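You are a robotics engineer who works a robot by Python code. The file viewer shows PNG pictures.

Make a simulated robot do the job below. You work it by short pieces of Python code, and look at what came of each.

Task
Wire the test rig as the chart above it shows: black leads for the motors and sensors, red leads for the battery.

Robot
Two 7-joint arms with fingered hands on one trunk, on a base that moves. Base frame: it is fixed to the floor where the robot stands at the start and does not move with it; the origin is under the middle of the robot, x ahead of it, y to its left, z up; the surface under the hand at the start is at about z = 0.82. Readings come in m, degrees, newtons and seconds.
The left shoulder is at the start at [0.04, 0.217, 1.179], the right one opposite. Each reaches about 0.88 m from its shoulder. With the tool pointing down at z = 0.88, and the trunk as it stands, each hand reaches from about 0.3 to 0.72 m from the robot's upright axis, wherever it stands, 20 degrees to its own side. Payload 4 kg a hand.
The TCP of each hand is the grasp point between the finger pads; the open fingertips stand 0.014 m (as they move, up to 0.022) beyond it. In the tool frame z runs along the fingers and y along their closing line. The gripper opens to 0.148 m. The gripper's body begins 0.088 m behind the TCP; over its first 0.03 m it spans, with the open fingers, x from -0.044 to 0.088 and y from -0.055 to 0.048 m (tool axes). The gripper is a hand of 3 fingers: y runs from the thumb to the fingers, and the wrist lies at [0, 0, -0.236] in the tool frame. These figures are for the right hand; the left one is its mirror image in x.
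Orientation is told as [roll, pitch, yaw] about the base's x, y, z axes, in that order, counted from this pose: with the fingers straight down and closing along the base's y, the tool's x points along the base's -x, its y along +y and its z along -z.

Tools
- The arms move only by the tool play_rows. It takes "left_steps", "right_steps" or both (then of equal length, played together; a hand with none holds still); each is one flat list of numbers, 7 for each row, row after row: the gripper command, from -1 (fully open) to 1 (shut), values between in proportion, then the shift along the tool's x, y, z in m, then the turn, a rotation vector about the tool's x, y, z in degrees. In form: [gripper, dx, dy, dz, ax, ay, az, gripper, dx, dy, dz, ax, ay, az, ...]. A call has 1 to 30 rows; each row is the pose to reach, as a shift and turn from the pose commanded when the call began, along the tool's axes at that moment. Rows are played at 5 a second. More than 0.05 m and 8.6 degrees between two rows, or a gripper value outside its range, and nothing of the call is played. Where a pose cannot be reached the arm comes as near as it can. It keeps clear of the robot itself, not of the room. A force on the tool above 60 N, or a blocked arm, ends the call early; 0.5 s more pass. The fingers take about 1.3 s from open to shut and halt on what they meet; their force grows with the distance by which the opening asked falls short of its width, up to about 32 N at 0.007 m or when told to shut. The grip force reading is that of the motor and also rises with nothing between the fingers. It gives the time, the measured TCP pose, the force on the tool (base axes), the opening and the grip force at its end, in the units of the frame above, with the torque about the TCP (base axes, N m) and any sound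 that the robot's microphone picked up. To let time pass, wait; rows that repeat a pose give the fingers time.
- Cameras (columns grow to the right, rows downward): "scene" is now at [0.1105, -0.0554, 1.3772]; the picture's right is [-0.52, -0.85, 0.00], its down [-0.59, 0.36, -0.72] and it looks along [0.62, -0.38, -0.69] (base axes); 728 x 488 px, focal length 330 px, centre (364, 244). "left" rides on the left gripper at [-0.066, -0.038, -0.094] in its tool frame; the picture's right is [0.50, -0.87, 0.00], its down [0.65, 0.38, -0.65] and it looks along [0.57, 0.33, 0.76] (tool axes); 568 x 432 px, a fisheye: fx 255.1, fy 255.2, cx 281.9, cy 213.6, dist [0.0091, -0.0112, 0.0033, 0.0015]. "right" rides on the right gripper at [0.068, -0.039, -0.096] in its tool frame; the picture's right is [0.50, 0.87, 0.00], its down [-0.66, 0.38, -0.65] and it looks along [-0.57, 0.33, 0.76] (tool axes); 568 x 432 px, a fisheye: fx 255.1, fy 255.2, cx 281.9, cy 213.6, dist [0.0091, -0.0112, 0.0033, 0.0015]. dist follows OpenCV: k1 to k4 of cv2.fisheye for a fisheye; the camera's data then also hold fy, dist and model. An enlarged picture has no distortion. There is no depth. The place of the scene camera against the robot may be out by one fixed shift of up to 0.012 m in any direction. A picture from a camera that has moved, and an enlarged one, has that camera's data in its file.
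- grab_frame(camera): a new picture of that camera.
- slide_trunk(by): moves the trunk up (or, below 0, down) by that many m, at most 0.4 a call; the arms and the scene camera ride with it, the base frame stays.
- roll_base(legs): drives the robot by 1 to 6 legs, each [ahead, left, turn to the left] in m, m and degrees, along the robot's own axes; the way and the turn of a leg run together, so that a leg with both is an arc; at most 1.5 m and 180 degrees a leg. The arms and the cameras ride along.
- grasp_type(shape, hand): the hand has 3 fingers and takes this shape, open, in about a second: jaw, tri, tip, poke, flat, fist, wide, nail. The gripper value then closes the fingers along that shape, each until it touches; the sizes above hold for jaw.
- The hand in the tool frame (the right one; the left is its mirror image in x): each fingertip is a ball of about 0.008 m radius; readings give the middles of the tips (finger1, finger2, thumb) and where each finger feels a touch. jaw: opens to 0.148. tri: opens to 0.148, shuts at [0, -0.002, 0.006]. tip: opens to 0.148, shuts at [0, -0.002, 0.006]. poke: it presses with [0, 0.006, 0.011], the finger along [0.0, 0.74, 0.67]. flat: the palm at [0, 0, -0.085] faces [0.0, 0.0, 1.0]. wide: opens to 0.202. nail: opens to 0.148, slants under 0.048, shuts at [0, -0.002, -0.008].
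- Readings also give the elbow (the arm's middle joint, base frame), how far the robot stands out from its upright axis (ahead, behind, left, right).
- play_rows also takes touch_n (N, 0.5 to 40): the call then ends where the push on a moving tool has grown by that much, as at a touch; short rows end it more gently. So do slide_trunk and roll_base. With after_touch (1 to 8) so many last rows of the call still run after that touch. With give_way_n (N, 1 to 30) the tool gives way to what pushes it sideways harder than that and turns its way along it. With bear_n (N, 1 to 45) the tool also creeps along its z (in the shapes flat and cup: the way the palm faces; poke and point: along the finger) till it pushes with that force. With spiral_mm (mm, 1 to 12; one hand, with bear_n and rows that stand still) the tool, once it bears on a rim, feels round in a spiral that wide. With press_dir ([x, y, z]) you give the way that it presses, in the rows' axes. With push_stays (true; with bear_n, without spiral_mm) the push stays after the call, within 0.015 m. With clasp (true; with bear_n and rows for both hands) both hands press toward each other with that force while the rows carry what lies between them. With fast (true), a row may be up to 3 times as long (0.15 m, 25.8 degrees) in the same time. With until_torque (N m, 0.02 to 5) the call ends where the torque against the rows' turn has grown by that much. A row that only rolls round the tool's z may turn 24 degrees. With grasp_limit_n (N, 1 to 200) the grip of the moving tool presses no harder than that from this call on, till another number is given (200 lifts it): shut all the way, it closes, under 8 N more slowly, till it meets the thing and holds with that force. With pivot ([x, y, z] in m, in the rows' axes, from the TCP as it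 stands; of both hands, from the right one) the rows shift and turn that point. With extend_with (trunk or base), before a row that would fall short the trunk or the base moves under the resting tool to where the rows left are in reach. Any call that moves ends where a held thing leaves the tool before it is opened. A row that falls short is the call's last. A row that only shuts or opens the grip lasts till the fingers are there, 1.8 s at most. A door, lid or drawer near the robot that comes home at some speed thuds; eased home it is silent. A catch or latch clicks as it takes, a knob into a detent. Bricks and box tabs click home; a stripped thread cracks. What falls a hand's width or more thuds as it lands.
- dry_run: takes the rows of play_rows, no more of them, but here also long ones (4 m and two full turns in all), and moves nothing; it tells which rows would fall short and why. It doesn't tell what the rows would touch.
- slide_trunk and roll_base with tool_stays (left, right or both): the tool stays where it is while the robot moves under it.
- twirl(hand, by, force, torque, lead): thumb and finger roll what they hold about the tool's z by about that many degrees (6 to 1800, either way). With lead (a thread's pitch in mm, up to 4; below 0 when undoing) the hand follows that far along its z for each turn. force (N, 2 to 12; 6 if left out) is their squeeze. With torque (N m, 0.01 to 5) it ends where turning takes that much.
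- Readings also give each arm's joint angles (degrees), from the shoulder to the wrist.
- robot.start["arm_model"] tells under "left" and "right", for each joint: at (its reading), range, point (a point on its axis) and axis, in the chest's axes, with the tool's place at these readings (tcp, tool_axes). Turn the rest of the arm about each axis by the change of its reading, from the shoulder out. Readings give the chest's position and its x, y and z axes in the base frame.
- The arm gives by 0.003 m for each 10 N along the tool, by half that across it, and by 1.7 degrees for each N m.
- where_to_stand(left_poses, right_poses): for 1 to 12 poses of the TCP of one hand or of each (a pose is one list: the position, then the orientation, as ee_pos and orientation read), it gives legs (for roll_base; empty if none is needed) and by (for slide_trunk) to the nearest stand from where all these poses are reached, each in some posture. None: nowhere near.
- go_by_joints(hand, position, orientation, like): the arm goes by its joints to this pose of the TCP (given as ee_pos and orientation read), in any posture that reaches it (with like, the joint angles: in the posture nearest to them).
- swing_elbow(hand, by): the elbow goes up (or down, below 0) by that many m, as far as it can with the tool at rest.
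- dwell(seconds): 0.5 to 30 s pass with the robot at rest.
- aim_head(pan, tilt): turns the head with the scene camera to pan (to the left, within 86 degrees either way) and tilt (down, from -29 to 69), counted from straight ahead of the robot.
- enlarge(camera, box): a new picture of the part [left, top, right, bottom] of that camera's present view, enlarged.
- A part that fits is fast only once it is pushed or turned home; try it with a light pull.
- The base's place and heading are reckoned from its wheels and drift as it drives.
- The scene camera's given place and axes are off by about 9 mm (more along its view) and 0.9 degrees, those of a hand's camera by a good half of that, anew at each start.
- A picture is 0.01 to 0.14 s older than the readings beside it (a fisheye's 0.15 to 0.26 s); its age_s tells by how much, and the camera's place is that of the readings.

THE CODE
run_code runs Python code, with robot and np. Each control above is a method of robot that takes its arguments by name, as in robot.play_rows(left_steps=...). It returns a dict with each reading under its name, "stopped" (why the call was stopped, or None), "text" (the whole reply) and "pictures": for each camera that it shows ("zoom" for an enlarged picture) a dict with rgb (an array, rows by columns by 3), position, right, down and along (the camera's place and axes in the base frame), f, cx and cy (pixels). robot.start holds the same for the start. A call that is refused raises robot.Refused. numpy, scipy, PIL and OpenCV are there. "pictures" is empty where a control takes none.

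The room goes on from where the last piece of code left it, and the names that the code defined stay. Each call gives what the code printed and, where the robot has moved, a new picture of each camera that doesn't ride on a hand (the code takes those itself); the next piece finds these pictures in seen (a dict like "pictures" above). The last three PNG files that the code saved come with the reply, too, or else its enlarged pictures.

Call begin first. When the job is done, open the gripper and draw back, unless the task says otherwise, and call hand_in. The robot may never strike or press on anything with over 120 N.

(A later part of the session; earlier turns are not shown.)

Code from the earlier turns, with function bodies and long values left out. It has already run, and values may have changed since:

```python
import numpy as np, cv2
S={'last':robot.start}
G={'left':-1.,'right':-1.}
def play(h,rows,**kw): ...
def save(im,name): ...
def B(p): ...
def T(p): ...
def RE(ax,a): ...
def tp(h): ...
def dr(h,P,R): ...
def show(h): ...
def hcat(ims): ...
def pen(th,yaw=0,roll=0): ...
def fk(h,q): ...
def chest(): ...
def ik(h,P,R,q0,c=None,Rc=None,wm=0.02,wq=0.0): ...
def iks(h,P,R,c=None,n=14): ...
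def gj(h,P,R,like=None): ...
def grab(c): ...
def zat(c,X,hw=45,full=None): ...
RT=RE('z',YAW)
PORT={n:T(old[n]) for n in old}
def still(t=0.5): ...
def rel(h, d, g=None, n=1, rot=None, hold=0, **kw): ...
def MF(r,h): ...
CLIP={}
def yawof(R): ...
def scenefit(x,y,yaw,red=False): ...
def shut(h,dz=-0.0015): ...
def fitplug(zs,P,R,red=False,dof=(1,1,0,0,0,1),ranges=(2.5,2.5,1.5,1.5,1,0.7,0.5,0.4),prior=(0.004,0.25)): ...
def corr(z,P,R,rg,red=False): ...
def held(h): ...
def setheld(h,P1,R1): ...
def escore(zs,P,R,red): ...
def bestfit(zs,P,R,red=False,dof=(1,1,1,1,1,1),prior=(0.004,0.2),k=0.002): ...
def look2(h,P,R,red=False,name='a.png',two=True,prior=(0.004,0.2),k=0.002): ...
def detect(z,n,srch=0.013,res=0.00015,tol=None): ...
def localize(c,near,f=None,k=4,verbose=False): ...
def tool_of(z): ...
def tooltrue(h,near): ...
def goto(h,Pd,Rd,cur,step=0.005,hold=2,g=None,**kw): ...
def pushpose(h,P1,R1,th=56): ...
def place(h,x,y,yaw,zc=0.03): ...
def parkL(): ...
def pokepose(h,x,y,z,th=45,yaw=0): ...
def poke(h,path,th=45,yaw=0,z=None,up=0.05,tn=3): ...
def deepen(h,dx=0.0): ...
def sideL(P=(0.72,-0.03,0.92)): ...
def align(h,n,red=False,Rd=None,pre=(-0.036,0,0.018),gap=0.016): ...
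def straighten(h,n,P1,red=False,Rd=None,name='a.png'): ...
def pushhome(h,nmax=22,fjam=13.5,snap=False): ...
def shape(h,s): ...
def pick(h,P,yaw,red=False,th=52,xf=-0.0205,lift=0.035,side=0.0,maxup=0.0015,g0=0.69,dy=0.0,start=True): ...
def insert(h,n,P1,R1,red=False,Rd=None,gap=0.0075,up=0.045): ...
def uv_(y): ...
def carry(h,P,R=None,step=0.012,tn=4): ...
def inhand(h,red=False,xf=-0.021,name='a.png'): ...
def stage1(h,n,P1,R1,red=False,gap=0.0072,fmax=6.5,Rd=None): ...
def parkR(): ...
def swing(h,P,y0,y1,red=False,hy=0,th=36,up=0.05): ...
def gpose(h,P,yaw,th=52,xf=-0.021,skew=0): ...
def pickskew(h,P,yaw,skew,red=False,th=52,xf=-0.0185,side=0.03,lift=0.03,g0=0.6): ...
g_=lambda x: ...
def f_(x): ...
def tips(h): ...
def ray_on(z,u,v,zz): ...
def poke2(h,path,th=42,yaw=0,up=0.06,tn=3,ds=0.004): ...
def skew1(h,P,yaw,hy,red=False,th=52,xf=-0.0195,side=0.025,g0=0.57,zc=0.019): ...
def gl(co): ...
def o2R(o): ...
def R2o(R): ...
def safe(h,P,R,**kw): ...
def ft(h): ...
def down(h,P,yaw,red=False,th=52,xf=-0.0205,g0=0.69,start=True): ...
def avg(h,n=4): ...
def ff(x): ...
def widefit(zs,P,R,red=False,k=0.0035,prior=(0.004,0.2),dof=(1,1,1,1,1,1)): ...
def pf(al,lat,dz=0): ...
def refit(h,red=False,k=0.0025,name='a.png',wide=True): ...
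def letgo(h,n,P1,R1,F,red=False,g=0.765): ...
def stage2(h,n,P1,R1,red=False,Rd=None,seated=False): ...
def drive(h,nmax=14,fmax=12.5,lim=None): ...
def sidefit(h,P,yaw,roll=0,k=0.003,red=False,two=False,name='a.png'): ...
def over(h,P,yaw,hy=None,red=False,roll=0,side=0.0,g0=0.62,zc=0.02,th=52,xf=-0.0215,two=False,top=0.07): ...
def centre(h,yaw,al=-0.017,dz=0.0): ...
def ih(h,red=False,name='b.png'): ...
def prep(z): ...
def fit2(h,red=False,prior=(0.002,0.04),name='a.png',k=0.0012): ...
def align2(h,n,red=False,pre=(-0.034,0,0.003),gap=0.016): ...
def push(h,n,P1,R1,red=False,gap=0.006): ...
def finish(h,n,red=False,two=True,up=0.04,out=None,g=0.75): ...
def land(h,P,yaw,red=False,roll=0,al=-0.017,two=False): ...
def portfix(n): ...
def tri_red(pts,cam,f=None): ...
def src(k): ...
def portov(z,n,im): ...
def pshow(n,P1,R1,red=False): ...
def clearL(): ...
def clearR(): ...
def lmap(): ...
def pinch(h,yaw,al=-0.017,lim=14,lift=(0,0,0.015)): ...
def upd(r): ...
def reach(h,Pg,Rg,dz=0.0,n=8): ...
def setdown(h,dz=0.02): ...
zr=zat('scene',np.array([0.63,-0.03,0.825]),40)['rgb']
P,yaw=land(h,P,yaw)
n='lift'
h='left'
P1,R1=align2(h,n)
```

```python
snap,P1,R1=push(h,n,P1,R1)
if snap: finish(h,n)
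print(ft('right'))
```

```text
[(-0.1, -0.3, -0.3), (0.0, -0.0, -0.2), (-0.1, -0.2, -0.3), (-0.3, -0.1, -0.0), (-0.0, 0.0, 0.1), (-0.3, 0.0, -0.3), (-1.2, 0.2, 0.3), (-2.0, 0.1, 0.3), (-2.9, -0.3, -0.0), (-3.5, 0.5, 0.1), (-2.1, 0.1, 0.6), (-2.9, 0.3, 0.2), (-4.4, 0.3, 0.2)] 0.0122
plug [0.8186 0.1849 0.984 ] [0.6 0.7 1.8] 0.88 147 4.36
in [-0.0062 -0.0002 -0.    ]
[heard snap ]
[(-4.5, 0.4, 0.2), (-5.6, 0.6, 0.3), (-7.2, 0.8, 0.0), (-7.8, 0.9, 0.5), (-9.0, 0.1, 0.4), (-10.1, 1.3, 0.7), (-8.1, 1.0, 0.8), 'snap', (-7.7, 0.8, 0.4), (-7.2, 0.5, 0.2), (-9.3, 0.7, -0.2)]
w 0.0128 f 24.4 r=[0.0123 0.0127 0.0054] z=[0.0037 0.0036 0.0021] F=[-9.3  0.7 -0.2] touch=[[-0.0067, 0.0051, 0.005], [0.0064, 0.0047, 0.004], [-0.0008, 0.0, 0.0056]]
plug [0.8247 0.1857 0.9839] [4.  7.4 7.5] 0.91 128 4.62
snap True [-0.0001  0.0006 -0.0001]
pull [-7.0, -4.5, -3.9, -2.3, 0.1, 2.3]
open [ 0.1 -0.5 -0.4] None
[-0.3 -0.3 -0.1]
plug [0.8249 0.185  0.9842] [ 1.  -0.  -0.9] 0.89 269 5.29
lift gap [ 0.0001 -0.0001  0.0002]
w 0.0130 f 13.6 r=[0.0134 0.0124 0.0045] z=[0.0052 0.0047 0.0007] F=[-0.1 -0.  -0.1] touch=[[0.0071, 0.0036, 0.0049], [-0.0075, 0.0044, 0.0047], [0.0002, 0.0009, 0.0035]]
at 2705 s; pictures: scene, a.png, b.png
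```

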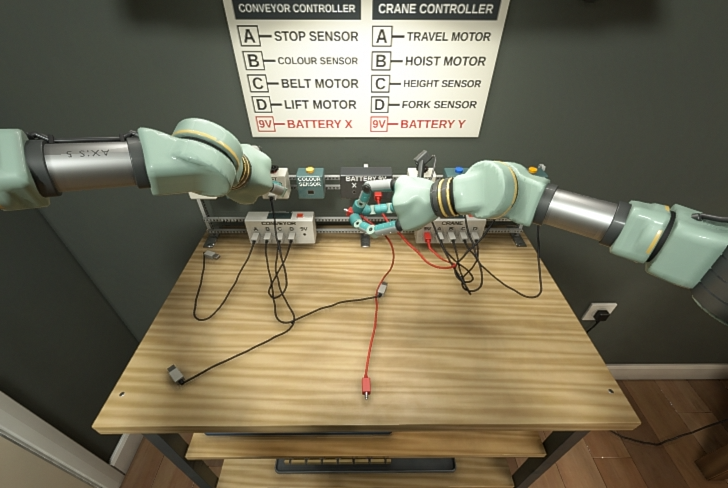

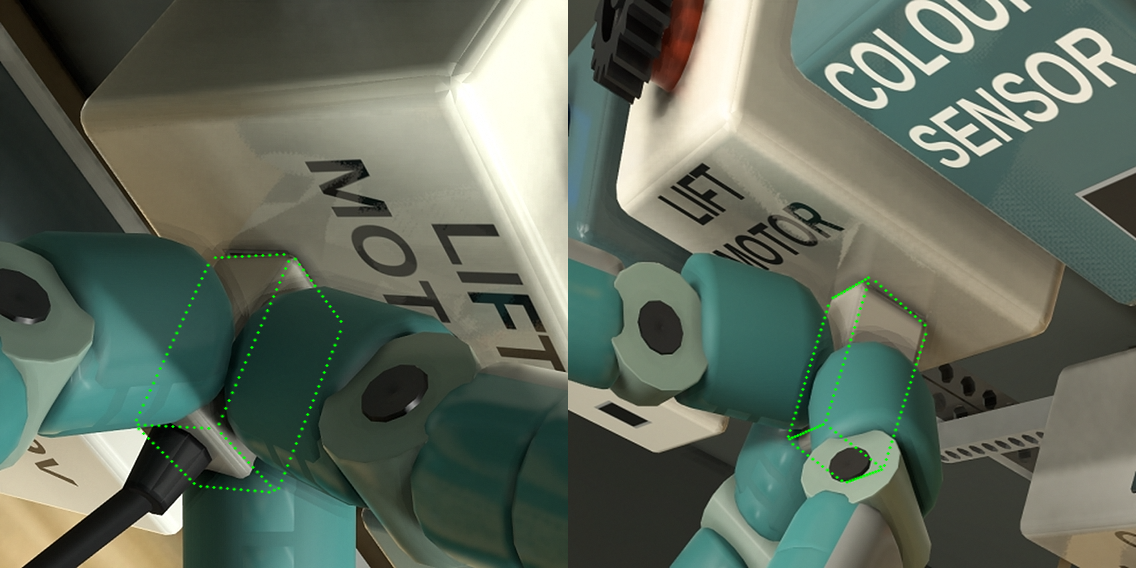

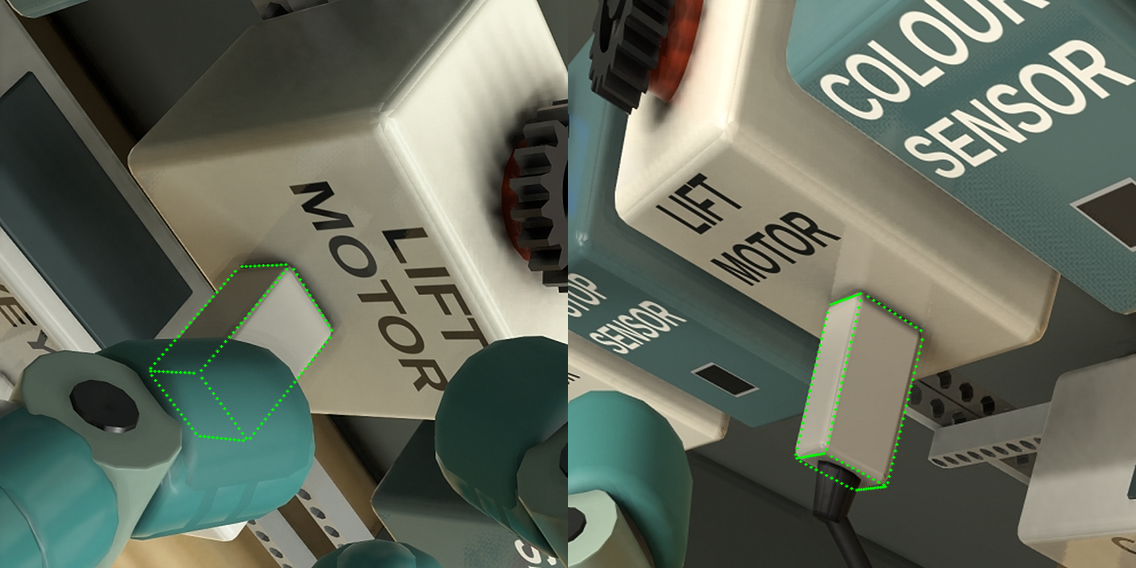

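```python
rel('left',[-0.05,0.03,0.03],n=4,touch_n=3)
safe('left',[0.69,0.35,1.05],pen(62,-35)); safe('left',[0.715,0.345,0.94],pen(65,-58),step=0.02,touch_n=3); show('left')
h='right'
carry(h,[0.705,0.06,0.99],pen(60,45),step=0.01,tn=3)
print(dr(h,[0.72,0.085,0.93],pen(56,15))[:300])
carry(h,[0.72,0.085,0.93],pen(56,15),step=0.01,tn=3); still(); show(h); print(ft(h))
print(dr(h,[0.803,0.133,0.88],pen(56,0))[:300])
save(hcat([grab('left')['rgb'],grab('right')['rgb']]),'a.png')
```

```text
Traceback (most recent call last):
  File "code270", line 2, in <module>
    safe('left',[0.69,0.35,1.05],pen(62,-35)); safe('left',[0.715,0.345,0.94],pen(65,-58),step=0.02,touch_n=3); show('left')
                                               ~~~~^^^^^^^^^^^^^^^^^^^^^^^^^^^^^^^^^^^^^^^^^^^^^^^^^^^^^^^^^^^
  File "code141", line 4, in safe
    r=_safe(h,P,R,**kw)
  File "code43", line 7, in safe
    if 'every row' not in d: raise RuntimeError(d)
                             ^^^^^^^^^^^^^^^^^^^^^
RuntimeError: left hand would fall short: row 3, 4 (row 3: joint 6, 7 at its end (1 is at the shoulder); short by 0.02 m and 4.0 degrees; another posture of the arm reaches the last pose; with extend_with the robot looks for a place from which the rows are in reach)
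left fingertips at the last pose, as now bent (base frame): [[0.805, 0.067, 0.931], [0.777, 0.061, 0.932], [0.793, 0.054, 0.954]]
at 2713 s; pictures: scene
```

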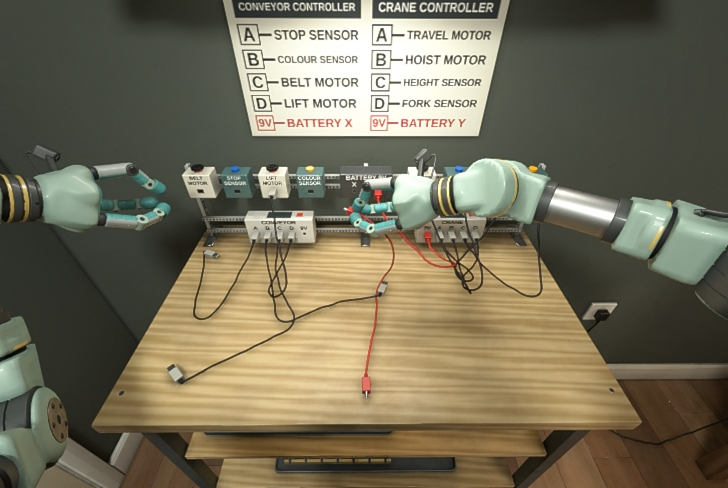

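```python
show('left')
for Pq,hy in (([0.715,0.345,0.94],-45),([0.71,0.33,0.96],-45),([0.71,0.33,0.96],-50)):
    print(Pq,hy,dr('left',Pq,pen(65,hy))[:120].replace('\n',' | '))
for q,e,m,el in iks('left',B([0.715,0.345,0.95]),RT@pen(65,-60),n=20)[:6]: print('   ',q.round(0),round(m,1),T(el).round(2))
```

```text
left T pos [0.6901 0.3505 1.0487] ori [-62.1   0.2  54.7] F [-0.2 -0.3  0.2] w 0.0193 gf 0.1 elbow [0.35 0.4  0.95] q [43.2, 29.3, 18.4, 97.3, 102.4, -120.0, -166.7]
[0.715, 0.345, 0.94] -45 left hand would fall short: row 2, 3 (row 2: joint 6, 7 at its end (1 is at the shoulder); short by 0.012 m and 1.0 degr
[0.71, 0.33, 0.96] -45 left hand would fall short: row 3 (row 3: joint 6, 7 at its end (1 is at the shoulder); short by 0.027 m and 3.0 degrees
[0.71, 0.33, 0.96] -50 left hand would fall short: row 3 (row 3: joint 6, 7 at its end (1 is at the shoulder); short by 0.025 m and 4.0 degrees
at 2713 s; pictures: scene
```

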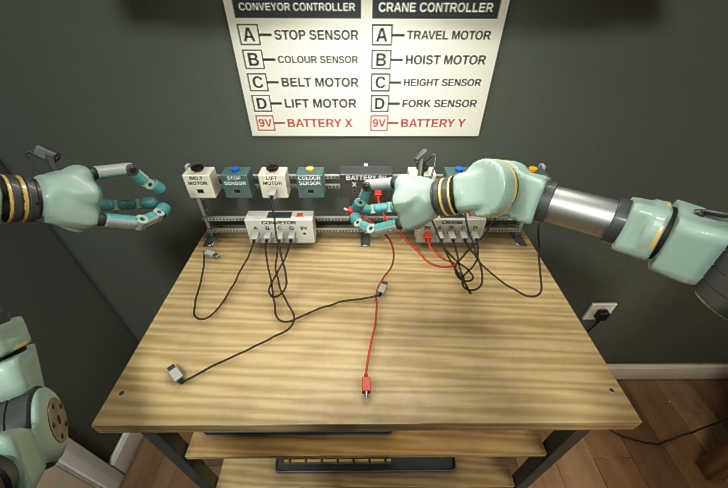

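```python
for Pq,th,hy in (([0.70,0.32,0.96],62,-55),([0.69,0.31,0.96],60,-50),([0.62,0.33,1.10],60,-50)):
    print(Pq)
    for q,e,m,el in iks('left',B(Pq),RT@pen(th,hy),n=24)[:5]: print('   ',q.round(0),round(m,1),T(el).round(2))
```

```text
[0.7, 0.32, 0.96]
    [ 74.  25. -69.  51. -74.  68. -86.] 47.6 [0.3  0.48 1.07]
    [ 65.  18. -39.  51. 121. -84. 142.] 30.0 [0.31 0.45 1.03]
    [  97.   20. -135.   51. -145.  -57.   94.] 12.3 [0.32 0.46 1.18]
    [  91.  -16.  113.   51.   92.  118. -154.] 6.7 [0.39 0.3  1.15]
    [  88.  -17.  105.   51.    3. -123.  112.] 5.7 [0.39 0.29 1.13]
[0.69, 0.31, 0.96]
    [ 74.  29. -71.  65. -78.  57. -69.] 52.1 [0.28 0.5  1.07]
    [ 70.  27. -61.  65. 125. -63. 146.] 25.8 [0.28 0.49 1.05]
    [ 103.   22. -139.   65. -144.  -42.   87.] 8.1 [0.31 0.47 1.21]
    [  61.  -15.   39.   65.  149.  135. -126.] 7.5 [0.36 0.28 1.  ]
    [  99.  -20.  128.   65.  -24. -109.   94.] 3.3 [0.39 0.27 1.19]
[0.62, 0.33, 1.1]
    [ 76.  37. -52.  84. -98.  76. -52.] 60.0 [0.24 0.54 1.1 ]
    [ 86.  42. -71.  84. -81.  63. -52.] 60.0 [0.23 0.55 1.14]
    [ 93.  43. -82.  84. 140. -56. 156.] 16.5 [0.22 0.56 1.17]
    [ 123.  -17.  138.   84.  -39. -115.   93.] 5.8 [0.35 0.27 1.33]
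    [  61.   13.   -5.   84.  115. -126. -168.] 4.1 [0.31 0.43 1.01]
at 2713 s; pictures: none, as the robot has not moved
```

```python
safe('left',[0.60,0.37,1.14],pen(60,-25))
r=gj('left',[0.58,0.36,1.14],pen(60,-45),like=[86,42,-71,84,-81,63,-52]); show('left')
safe('left',[0.69,0.33,1.04],pen(62,-55)); safe('left',[0.70,0.32,0.96],pen(62,-55),step=0.015,touch_n=3); show('left')
h='right'
carry(h,[0.705,0.06,0.99],pen(60,45),step=0.01,tn=3)
print(dr(h,[0.72,0.085,0.93],pen(56,15))[:300])
carry(h,[0.72,0.085,0.93],pen(56,15),step=0.01,tn=3); still(); show(h); print(ft(h))
print(dr(h,[0.803,0.133,0.88],pen(56,0))[:300])
save(hcat([grab('left')['rgb'],grab('right')['rgb']]),'a.png')
```

```text
left T pos [0.5809 0.3602 1.1397] ori [-60.4   0.1  44.7] F [ 0.2 -0.2  0.5] w 0.0193 gf 0.1 elbow [0.18 0.58 1.17] q [100.9, 85.7, -82.0, 106.2, -75.1, 61.2, -44.4]
left T pos [0.7019 0.3215 0.9571] ori [-61.8   0.1  34.9] F [0.4 0.3 0.4] w 0.0193 gf 0.0 elbow [0.3  0.53 1.11] q [75.7, 63.8, -83.4, 76.9, -51.5, 51.1, -83.6]
carry [0.705 0.06  0.99 ] [-0.4  0.2 -0.1] 0.0139
right hand would fall short: row 3, 4, 5 (row 3: joint 5 at its end (1 is at the shoulder); short by 0.014 m and 6.0 degrees; another posture of the arm reaches the last pose; with extend_with the robot looks for a place from which the rows are in reach)
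right fingertips at the last pose, as now ben
Traceback (most recent call last):
  File "code273", line 7, in <module>
    carry(h,[0.72,0.085,0.93],pen(56,15),step=0.01,tn=3); still(); show(h); print(ft(h))
    ~~~~~^^^^^^^^^^^^^^^^^^^^^^^^^^^^^^^^^^^^^^^^^^^^^^^
  File "code89", line 9, in carry
    if 'every row' not in d: raise RuntimeError(d)
                             ^^^^^^^^^^^^^^^^^^^^^
RuntimeError: right hand would fall short: row 3, 4, 5 (row 3: joint 5 at its end (1 is at the shoulder); short by 0.014 m and 6.0 degrees; another posture of the arm reaches the last pose; with extend_with the robot looks for a place from which the rows are in reach)
right fingertips at the last pose, as now bent (base frame): [[0.705, -0.19, 0.925], [0.706, -0.166, 0.925], [0.706, -0.178, 0.933]]
at 2730 s; pictures: scene
```

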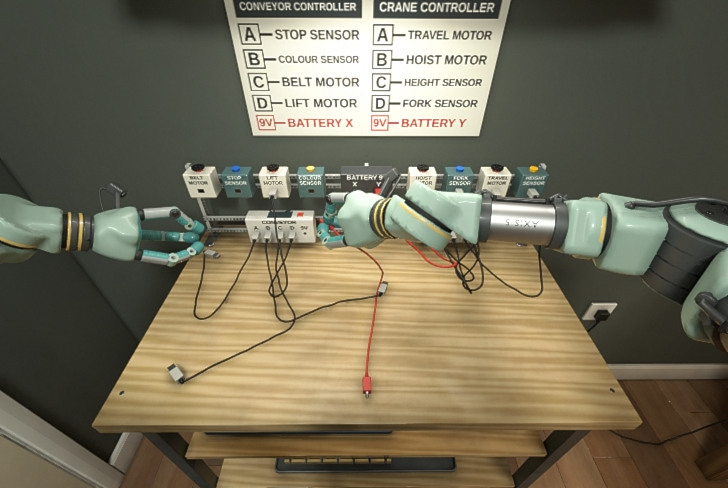

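```python
show('right')
def qnow(h): return np.array(S['last'][h+'_joint angles'])
def jpath(h,q0,q1,n=11):
    c,Rc=chest(); return np.array([T(c+Rc@fk(h,q0+(q1-q0)*s)[0]) for s in np.linspace(0,1,n)])
q0=qnow('right')
for Pq,th,hy in (([0.70,0.05,0.99],58,75),([0.70,0.05,0.99],62,65),([0.70,0.05,0.99],56,65)):
    q,e,m,el=ik('right',B(Pq),RT@pen(th,hy),q0,wq=0.05); print(Pq,th,hy,q.round(0),round(e,3))
for Pq,th,hy in (([0.70,0.06,0.99],60,45),([0.70,0.06,0.99],60,35),([0.70,0.06,0.99],65,45)):
    q,e,m,el=ik('right',B(Pq),RT@pen(th,hy),np.array([100,20,-120,90,10,-30,-70.]),wq=0.05); pth=jpath('right',q0,q)
    print(Pq,th,hy,q.round(0),round(e,3),'dev',np.abs(pth-pth[0]).max(0).round(3))
```

```text
right T pos [0.704  0.0592 0.9889] ori [-6.01e+01  1.00e-01  1.35e+02] F [-0.4  0.2 -0.1] w 0.0139 gf 13.4 elbow [ 0.45 -0.34  1.14] q [87.3, 24.0, -94.3, 99.1, -149.8, 43.3, 42.8]
[0.7, 0.05, 0.99] 58 75 [ 70.  58. -69.  98. -90.  48. -38.] 0.003
[0.7, 0.05, 0.99] 62 65 [  83.   61.  -90.  107. -105.   26.   -3.] 0.003
[0.7, 0.05, 0.99] 56 65 [  85.   60.  -89.  106. -106.   36.   -6.] 0.002
[0.7, 0.06, 0.99] 60 45 [ 112.   51. -129.  119.   27.  -39.  -77.] 0.001 dev [0.083 0.249 0.058]
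[0.7, 0.06, 0.99] 60 35 [ 108.   48. -125.  122.   35.  -58.  -67.] 0.001 dev [0.101 0.249 0.087]
[0.7, 0.06, 0.99] 65 45 [ 105.   54. -123.  120.   19.  -42.  -74.] 0.0 dev [0.082 0.249 0.059]
at 2730 s; pictures: none, as the robot has not moved
```

```python
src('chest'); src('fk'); print(S['last']['chest position'],S['last']['chest axes'],S['last']['robot x, y, heading'])
c=np.array(S['last']['chest position']); A=np.array(S['last']['chest axes'],float).reshape(3,3)
for Rc in (A,A.T):
    print(T(c+Rc@fk('right',qnow('right'))[0]).round(3), tp('right')[0].round(3))
```

```text
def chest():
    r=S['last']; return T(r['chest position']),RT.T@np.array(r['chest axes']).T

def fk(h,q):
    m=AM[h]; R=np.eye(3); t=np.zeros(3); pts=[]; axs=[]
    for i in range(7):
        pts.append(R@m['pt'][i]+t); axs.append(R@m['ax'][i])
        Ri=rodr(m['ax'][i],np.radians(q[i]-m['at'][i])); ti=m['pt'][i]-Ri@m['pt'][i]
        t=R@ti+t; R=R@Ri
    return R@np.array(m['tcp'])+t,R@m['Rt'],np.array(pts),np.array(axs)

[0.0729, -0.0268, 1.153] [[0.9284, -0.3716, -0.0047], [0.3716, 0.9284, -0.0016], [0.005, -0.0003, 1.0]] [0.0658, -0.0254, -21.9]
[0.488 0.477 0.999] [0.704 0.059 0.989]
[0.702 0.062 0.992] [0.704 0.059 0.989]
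at 2730 s; pictures: none, as the robot has not moved
```

```python
def reach(h,Pg,Rg,dz=0.0,n=10):
    c=chest()[0]+[0,0,dz]; s=iks(h,np.array(Pg,float),Rg,c=c,n=n); return [(o[0].round(0).astype(int).tolist(),round(o[2])) for o in s[:2]]
for dz in (0,-0.05,-0.1):
    for hy in (0,8,15):
        print('R c9',dz,hy,reach('right',[0.806,0.133,0.88],pen(56,hy),dz=dz))
print(S['last']['trunk travel left (down, up)'])
print(robot.where_to_stand(right_poses=[[*map(float,B([0.806,0.133,0.88])),*map(float,R2o(RT@pen(56,0)))]]))
```

```text
R c9 0 0 [([71, -16, -83, 42, 36, -71, -85], 7), ([84, -18, -119, 42, -152, 61, 76], 5)]
R c9 0 8 [([71, -10, -83, 50, 36, -66, -91], 13), ([85, -13, -117, 50, -155, 55, 76], 9)]
R c9 0 15 [([53, -16, -38, 54, 157, 65, 15], 7)]
R c9 -0.05 0 [([77, -14, -84, 48, 43, -77, -84], 9), ([62, -20, -47, 48, 148, 80, 30], 3)]
R c9 -0.05 8 [([76, -9, -83, 55, 43, -72, -91], 14), ([59, -17, -42, 55, 152, 77, 20], 6)]
R c9 -0.05 15 [([70, -6, -71, 59, 38, -69, -106], 17)]
R c9 -0.1 0 [([82, -13, -84, 51, 50, -82, -83], 10), ([66, -20, -45, 51, 148, 87, 25], 3)]
R c9 -0.1 8 [([82, -8, -83, 58, 50, -76, -90], 15), ([97, -10, -114, 58, -147, 61, 69], 13)]
R c9 -0.1 15 [([82, -4, -83, 61, 51, -70, -98], 19), ([60, -17, -36, 61, 157, 81, 6], 6)]
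[-0.328, 0.178]
{'stopped': None, 'text': 'legs: [[0.075, 0.075, 0.0]]\nby: -0.1', 'legs': [[0.075, 0.075, 0.0]], 'by': -0.1, 'pictures': {}}
at 2730 s; pictures: scene
```

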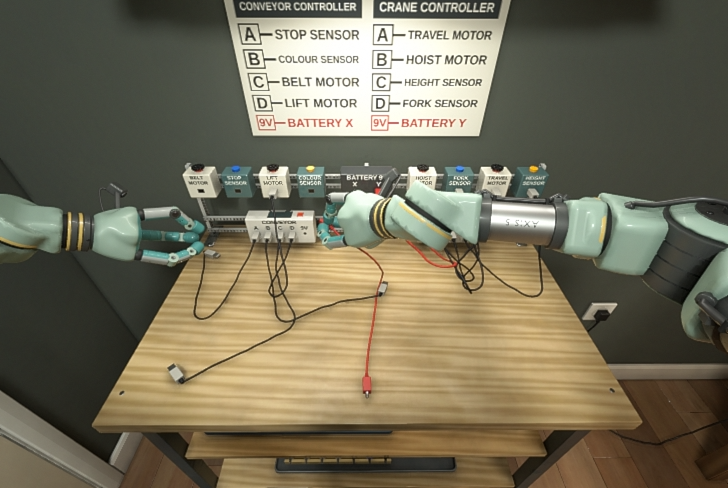

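```python
def jpath(h,q0,q1,n=11):
    c,Rc=chest(); return np.array([c+Rc@fk(h,q0+(q1-q0)*s)[0] for s in np.linspace(0,1,n)])
q0=qnow('right')
def elb(h,q):
    c,Rc=chest(); return (c+Rc@fk(h,q)[2][3]).round(2)
for Pq,th,hy in (([0.70,0.05,0.99],58,75),([0.70,0.05,0.99],62,65),([0.70,0.05,0.99],56,65),([0.70,0.05,0.99],70,62),([0.70,0.05,0.99],75,60)):
    q,e,m,el=ik('right',np.array(Pq),pen(th,hy),q0,wq=0.05); print(Pq,th,hy,q.round(0),round(e,3),el.round(2))
```

```text
[0.7, 0.05, 0.99] 58 75 [ 74.  22. -68.  77. -95.  59. -50.] 0.003 [ 0.45 -0.33  1.07]
[0.7, 0.05, 0.99] 62 65 [  76.   27.  -77.   87. -102.   40.  -23.] 0.003 [ 0.44 -0.36  1.08]
[0.7, 0.05, 0.99] 56 65 [  80.   25.  -80.   86. -103.   46.  -22.] 0.002 [ 0.45 -0.35  1.1 ]
[0.7, 0.05, 0.99] 70 62 [  77.   29.  -85.   91. -103.   22.  -10.] 0.004 [ 0.43 -0.37  1.08]
[0.7, 0.05, 0.99] 75 60 [  83.   30.  -98.   93. -138.    5.   39.] 0.001 [ 0.44 -0.38  1.11]
at 2730 s; pictures: none, as the robot has not moved
```

```python
carry('right',[0.69,0.04,1.005],pen(70,63),step=0.01,tn=3); still(); show('right'); print(ft('right'))
q0=qnow('right')
for th,hy in ((70,63),(70,55),(68,50),(76,55)):
    for q5 in (-40,20,70):
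        qi=q0.copy(); qi[5]=-15; qi[6]=q0[4]+q0[6]-q5; qi[4]=q5
        q,e,m,el=ik('right',np.array([0.69,0.04,1.005]),pen(th,hy),qi,wq=0.05); pth=jpath('right',q0,q)
        print(th,hy,q5,q.round(0),round(e,3),el.round(2),'dev',(pth-pth[0]).min(0).round(3),(pth-pth[0]).max(0).round(3))
```

```text
carry [0.69  0.04  1.005] [ 0.1 -0.5 -0.4] 0.0129
right T pos [0.6909 0.0409 1.0055] ori [-70.1   0.  153.1] F [-0.4  0.3  0.3] w 0.0129 gf 14.1 elbow [ 0.44 -0.37  1.19] q [97.2, 28.8, -114.1, 94.3, -114.8, -1.7, 30.2]
w 0.0129 f 14.1 r=[0.0123 0.0126 0.0032] z=[0.0052 0.0047 0.0004] F=[ 0.5  0.3 -0.2] touch=[[0.0073, 0.0048, 0.0051], [-0.0065, 0.0045, 0.0046], [-0.0004, 0.0018, 0.0026]]
70 63 -40 [  95.   30. -111.   93.  -42.    2.  -47.] 0.0 [ 0.44 -0.38  1.17] dev [ 0.    -0.004 -0.005] [0.005 0.    0.   ]
70 63 20 [  96.   29. -113.   93.   17.    2. -104.] 0.0 [ 0.44 -0.37  1.18] dev [ 0.    -0.005 -0.006] [0.005 0.    0.   ]
70 63 70 [  97.   29. -115.   93.   61.    3. -147.] 0.001 [ 0.44 -0.37  1.19] dev [ 0.    -0.006 -0.01 ] [0.004 0.    0.   ]
70 55 -40 [ 103.   26. -124.  100.  -25.  -17.  -43.] 0.001 [ 0.44 -0.36  1.22] dev [-0.012 -0.004 -0.004] [0.003 0.012 0.009]
70 55 20 [  93.   30. -107.  100.   22.  -15. -100.] 0.0 [ 0.44 -0.38  1.16] dev [-0.005 -0.004 -0.004] [0.008 0.011 0.024]
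70 55 70 [  82.   32.  -91.  100.   52.  -23. -135.] 0.001 [ 0.43 -0.39  1.11] dev [-0.004 -0.005 -0.004] [0.025 0.016 0.047]
68 50 -40 [ 108.   23. -129.  103.  -12.  -25.  -45.] 0.001 [ 0.44 -0.34  1.24] dev [-0.02  -0.004 -0.004] [0.003 0.023 0.017]
68 50 20 [  94.   29. -107.  103.   26.  -25.  -96.] 0.0 [ 0.44 -0.37  1.17] dev [-0.01  -0.004 -0.004] [0.011 0.019 0.042]
68 50 70 [  80.   31.  -88.  103.   47.  -34. -124.] 0.001 [ 0.43 -0.38  1.1 ] dev [-0.009 -0.005 -0.004] [0.028 0.025 0.068]
76 55 -40 [  96.   29. -116.  100.  -31.  -19.  -44.] 0.0 [ 0.44 -0.37  1.18] dev [-0.013 -0.004 -0.004] [0.003 0.011 0.009]
76 55 20 [  83.   32.  -98.  100.   14.  -15. -101.] 0.0 [ 0.43 -0.39  1.12] dev [-0.007 -0.004 -0.004] [0.006 0.013 0.023]
76 55 70 [  73.   32.  -83.  100.   45.  -21. -138.] 0.001 [ 0.42 -0.39  1.07] dev [-0.006 -0.004 -0.004] [0.018 0.02  0.042]
at 2733 s; pictures: scene
```

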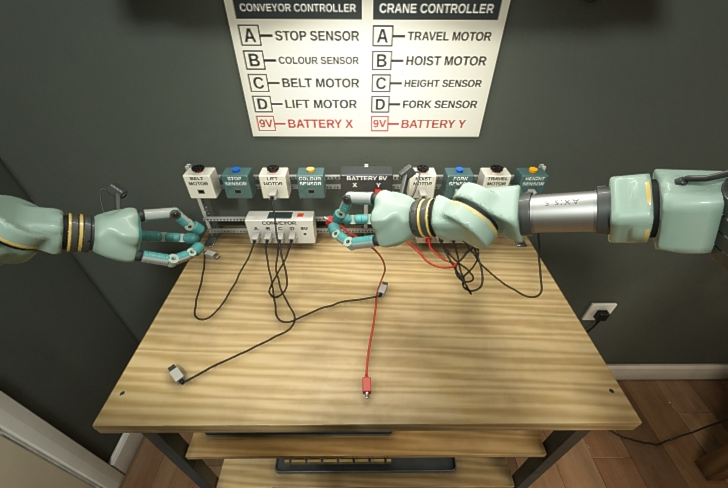

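```python
r=gj('right',[0.69,0.04,1.005],pen(70,55),like=[93,30,-107,100,22,-15,-100]); show('right'); print(ft('right'))
h='right'
carry(h,[0.70,0.055,0.96],pen(60,30),step=0.01,tn=3)
carry(h,[0.735,0.075,0.89],pen(56,8),step=0.01,tn=3); still(); show(h); print(ft(h))
print(dr(h,[0.803,0.133,0.88],pen(56,0))[:300])
P1,R1=refit(h,True,k=0.003)
save(hcat([grab('left')['rgb'],grab('right')['rgb']]),'b.png')
```

```text
right T pos [0.6908 0.0399 1.0047] ori [-7.01e+01 -1.00e-01  1.45e+02] F [0.1 0.3 0.4] w 0.0133 gf 14.4 elbow [ 0.44 -0.38  1.17] q [94.8, 29.8, -109.8, 100.9, 14.9, -15.9, -91.4]
w 0.0133 f 14.4 r=[0.0123 0.0126 0.0032] z=[0.0052 0.0047 0.0004] F=[0.1 0.3 0.4] touch=[[0.0076, 0.0055, 0.0053], [-0.0075, 0.0041, 0.0051], [-0.0013, 0.0018, 0.0027]]
carry [0.7   0.055 0.96 ] [ 0.3  1.4 -0.5] 0.0139
carry [0.735 0.075 0.89 ] [ 0.2 -0.6 -0.8] 0.0138
right T pos [0.7362 0.0762 0.8904] ori [-56.1   0.   98.1] F [0.5 0.5 0.9] w 0.0139 gf 14.4 elbow [ 0.47 -0.21  1.11] q [84.4, 2.8, -106.4, 84.6, 48.6, -80.1, -61.0]
w 0.0139 f 14.4 r=[0.0124 0.0129 0.0033] z=[ 0.0052  0.0052 -0.0013] F=[ 0.3 -0.4  0.1] touch=[[0.0065, 0.0041, 0.0039], [-0.0071, 0.0039, 0.0052], [-0.0001, 0.0015, 0.0039]]
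every row is in reach
right fingertips at the last pose, as now bent (base frame): [[0.794, -0.175, 0.874], [0.802, -0.153, 0.874], [0.797, -0.164, 0.883]]
plug [0.7572 0.0776 0.8789] [-1.2  0.9  6.5] 1.0 209 5.78
inhand [ 0.0215 -0.0009 -0.0111] [-1.   0.9 -1.7]
at 2744 s; pictures: scene, a.png, b.png
```

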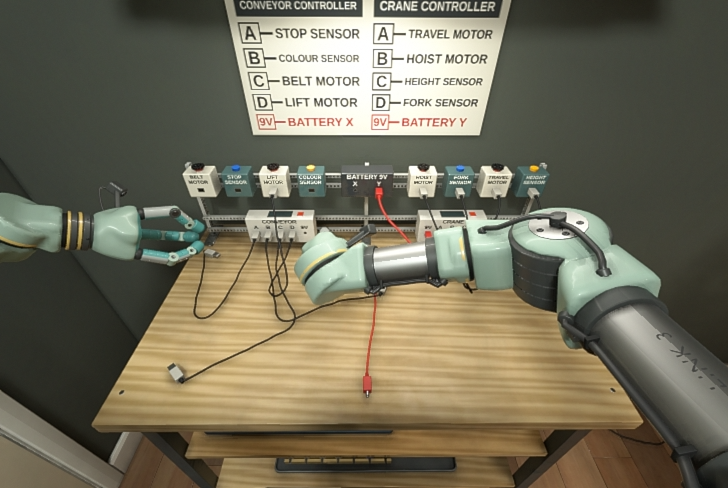

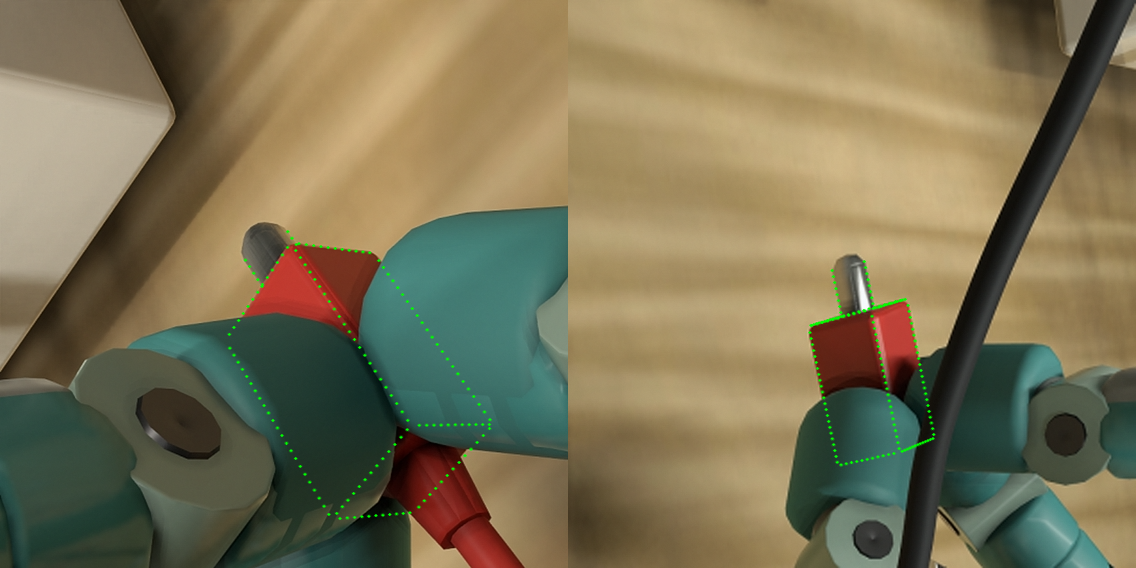

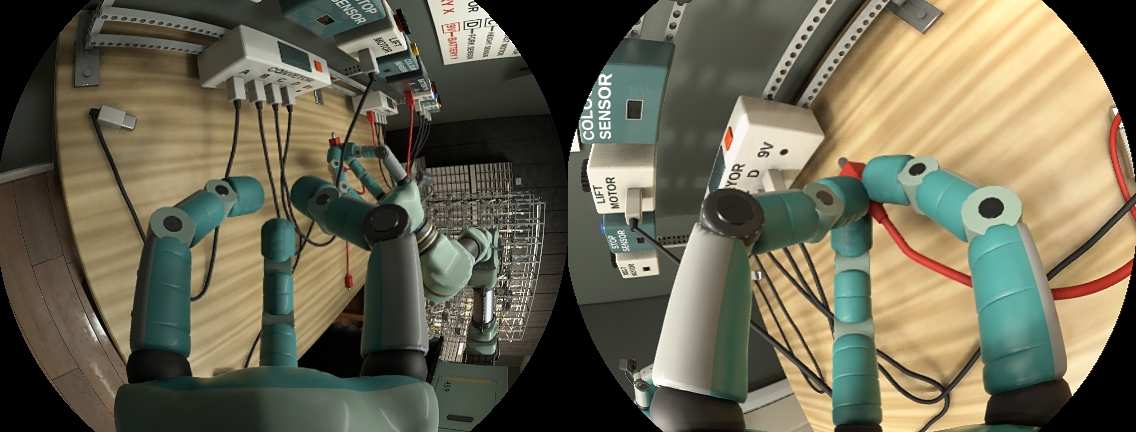

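```python
n='c9'
carry(h,[0.765,0.115,0.895],pen(56,3),step=0.008,tn=3)
P1,R1=align2(h,n,True,pre=(-0.030,-0.002,0.012),gap=0.014); pshow(n,P1,R1,True); show(h)
```

```text
carry [0.765 0.115 0.895] [0.2 0.2 0.3] 0.0129
carry [0.773 0.131 0.892] [-0.1  0.1  0.6] 0.0125
plug [0.7953 0.1301 0.8816] [ 1.7 -1.9  1.6] 0.99 156 [5.3, 6.3] inhand [ 0.022  -0.0013 -0.0102] [ 0.6 -1.  -0.2]
plug [0.81   0.1331 0.8695] [2.3 0.9 0.7] 0.96 141 [5.2, 5.5] inhand [ 0.022  -0.001  -0.0102] [3.  0.1 0.5]
off [-0.0148 -0.      0.0005] [-0.1  0.1 -0.1]
plug [0.8106 0.1332 0.8695] [ 0.6  0.5 -0.1] 0.97 139 [5.1, 5.6] inhand [ 0.0219 -0.0012 -0.0099] [3.5 0.3 0.3]
off [-0.0142  0.0001  0.0005] nose [-0.0022  0.      0.0004] w 0.0125 f 14.1 r=[0.0123 0.0125 0.0035] z=[0.0037 0.0047 0.0005] F=[ 0.6 -0.4 -0.1] touch=[[0.0068, 0.0023, 0.0042], [-0.0078, 0.0014, 0.0041], [-0.0003, 0.0015, 0.0041]]
right 0.66 [ 0.      0.     -0.0002]; left 0.26 [ 0.     -0.0004 -0.0007]; 
right T pos [0.7886 0.1352 0.8795] ori [-55.8   3.1  89.5] F [0.2 0.3 0.5] w 0.0125 gf 14.1 elbow [ 0.44 -0.09  1.08] q [80.4, -17.2, -105.3, 46.9, 52.7, -73.3, -72.7]
at 2752 s; pictures: scene, b.png, a.png
```

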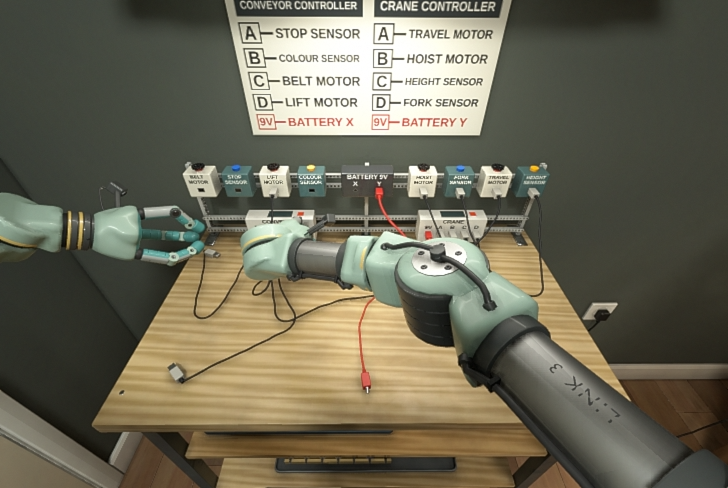

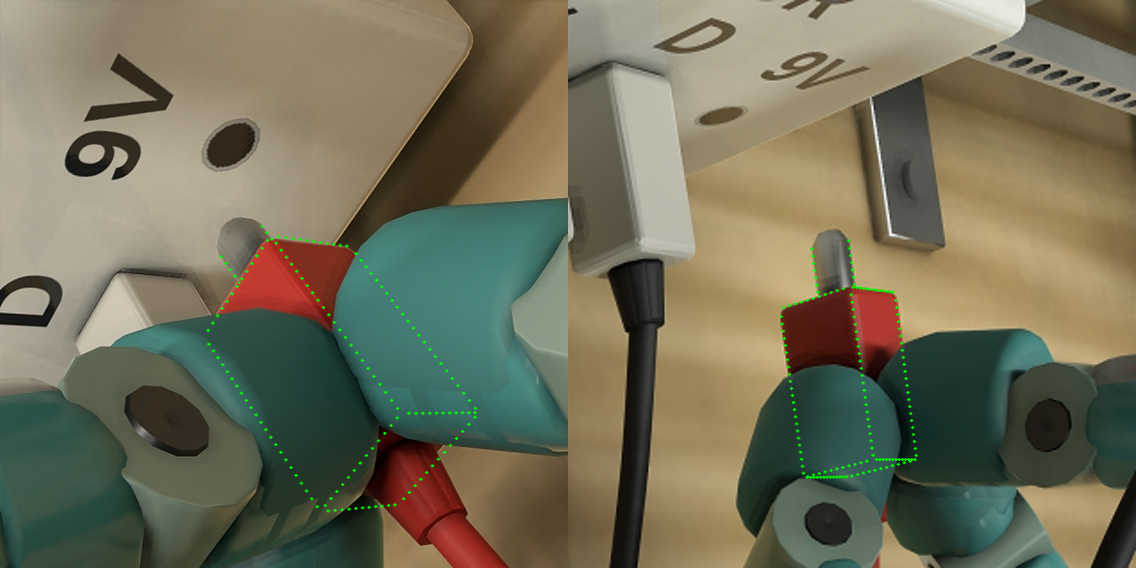

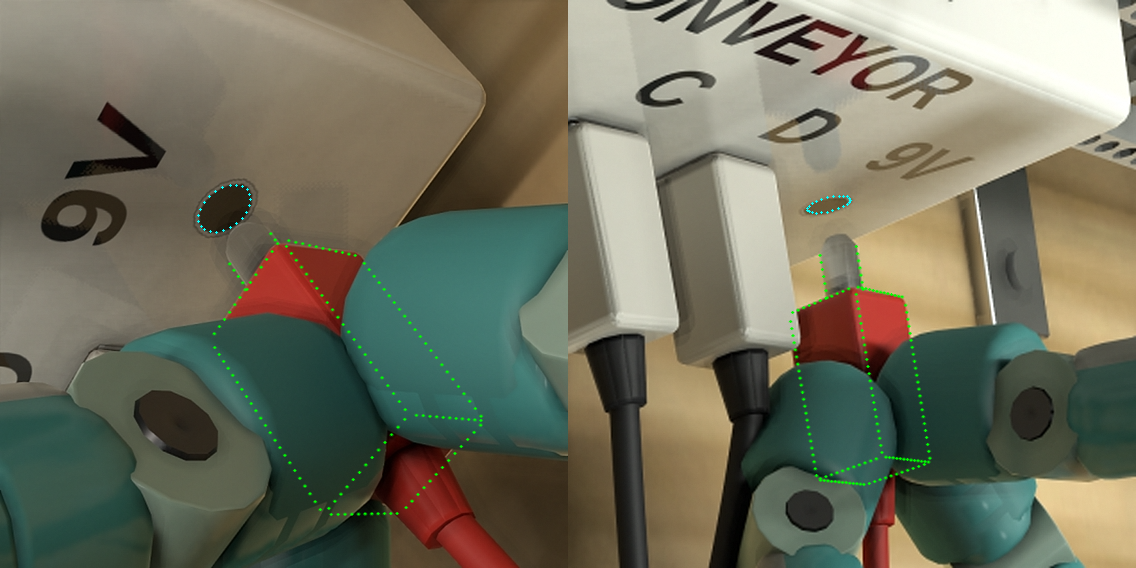

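```python
d=dr(h,tp(h)[0]+[0.024,0,0],tp(h)[1]); print(d[:200])
if 'every row' not in d:
    r=upd(robot.slide_trunk(by=-0.06,tool_stays='both')); print(r['stopped']); show(h); print(dr(h,tp(h)[0]+[0.024,0,0],tp(h)[1])[:200])
    still(); P1,R1=fit2(h,True); print((P1-PORT[n]).round(4))
if np.linalg.norm((P1-PORT[n])[1:])<0.0015:
    P1,R1,F=stage1(h,n,P1,R1,True,gap=0.0045,fmax=7.5); print(ft(h)); show(h)
```

```text
every row is in reach
right fingertips at the last pose, as now bent (base frame): [[0.803, -0.176, 0.875], [0.814, -0.154, 0.874], [0.809, -0.165, 0.883]]
[(-0.4, -0.0, 0.4), (-1.1, -0.2, 0.3), (-0.3, 0.1, 0.2), (-0.4, 0.1, 0.1), (-1.3, -0.1, 0.0), (-2.0, 0.1, -0.0), (-3.0, 0.9, -0.2), (-4.2, 0.5, 0.3), (-5.6, 0.2, 0.9), (-6.8, -0.8, 0.6), (-8.0, -1.2, 1.2)] 0.0124
plug [0.8181 0.1334 0.8689] [-3.4  1.   0.9] 0.99 114 5.24
in [-0.0067  0.0003 -0.0001]
w 0.0124 f 14.1 r=[0.013  0.0121 0.0038] z=[ 0.0039  0.0054 -0.0004] F=[-8.  -1.2  1.2] touch=[[0.0076, 0.0035, 0.0037], [-0.0097, 0.004, 0.0044], [0.0001, 0.0013, 0.003]]
right T pos [0.7952 0.1361 0.8798] ori [-55.6   2.9  89.7] F [-7.6 -2.2  1.7] w 0.0124 gf 14.1 elbow [ 0.44 -0.08  1.09] q [80.0, -18.6, -105.2, 42.1, 52.7, -69.7, -76.4]
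at 2763 s; pictures: scene, b.png
```

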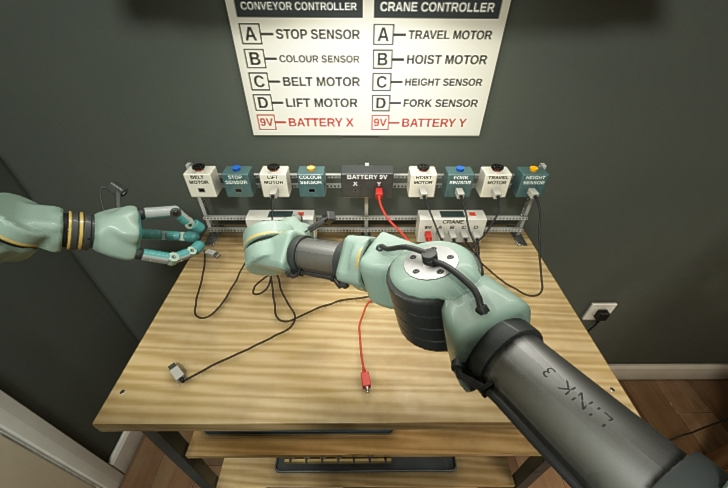

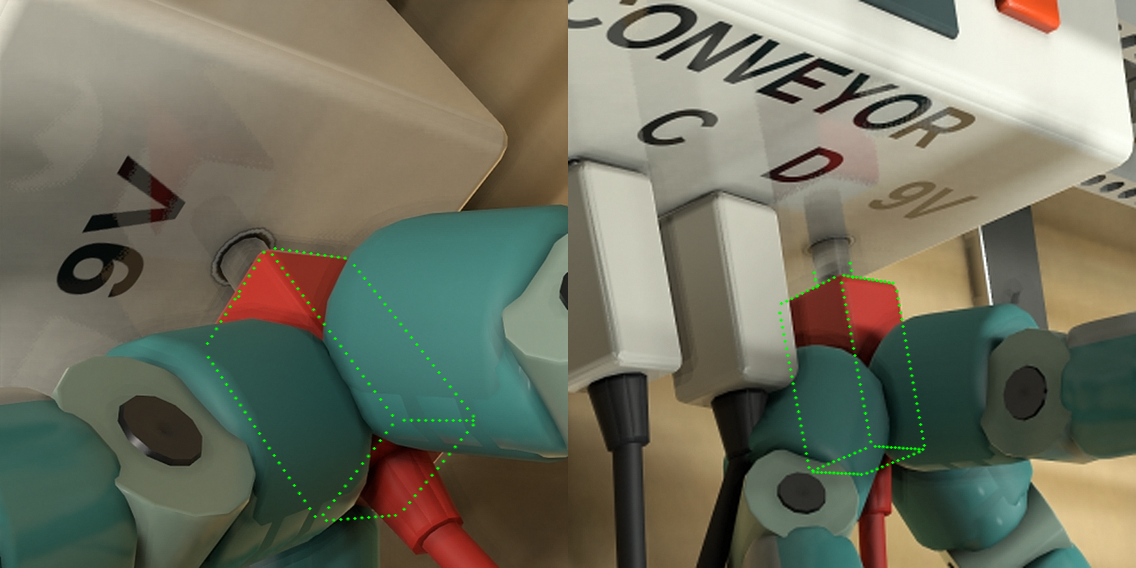

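```python
r=rel(h,[-0.004,0,0],n=2,hold=2); print(MF(r,h).round(1))
CLIP['x']=0.005; P1,R1=look2(h,PORT[n]-[0.0072,0,0],np.eye(3),True,name='b.png'); print((P1-PORT[n]).round(4))
Pt,Rt=tool_of(S['zs'][0]); piv=Rt.T@(np.r_[P1[0],PORT[n][1:]]-Pt); print(piv.round(4))
Rn=tp(h)[1]; ax=Rn.T@np.array([1.,0,0])
rows=[[G[h],0,0,0,*(ax*3*(i+1))] for i in range(6)]; rows+=[rows[-1]]*3
r=play(h,rows,pivot=[float(x) for x in piv],touch_n=4); print(r['stopped'],ft(h))
P1,R1=look2(h,np.r_[P1[0],PORT[n][1:]],RE('x',16),True,name='a.png'); print((P1-PORT[n]).round(4)); show(h)
```

```text
[-1.1  0.5  0. ]
plug [0.8181 0.1331 0.8691] [-2.6  0.5  1.3] 0.99 119 5.19
[-0.0067  0.      0.0001]
[ 0.001  -0.0033  0.0239]
None w 0.0123 f 13.6 r=[0.0128 0.0121 0.0038] z=[ 0.0048  0.0051 -0.0004] F=[-0.4  1.1 -0. ] touch=[[0.0073, 0.0032, 0.0038], [-0.0075, 0.0009, 0.0053], [0.0001, 0.0016, 0.0031]]
plug [0.8167 0.1332 0.8693] [15.7  0.6  1.9] 0.95 129 5.48
[-0.0081  0.0001  0.0003]
right T pos [0.7951 0.1324 0.8793] ori [-55.9 -15.2  89.4] F [ 0.1  1.  -0.5] w 0.0123 gf 13.6 elbow [ 0.46 -0.14  1.08] q [80.7, -9.0, -103.9, 57.2, 45.3, -63.5, -58.8]
at 2766 s; pictures: scene, b.png, a.png
```

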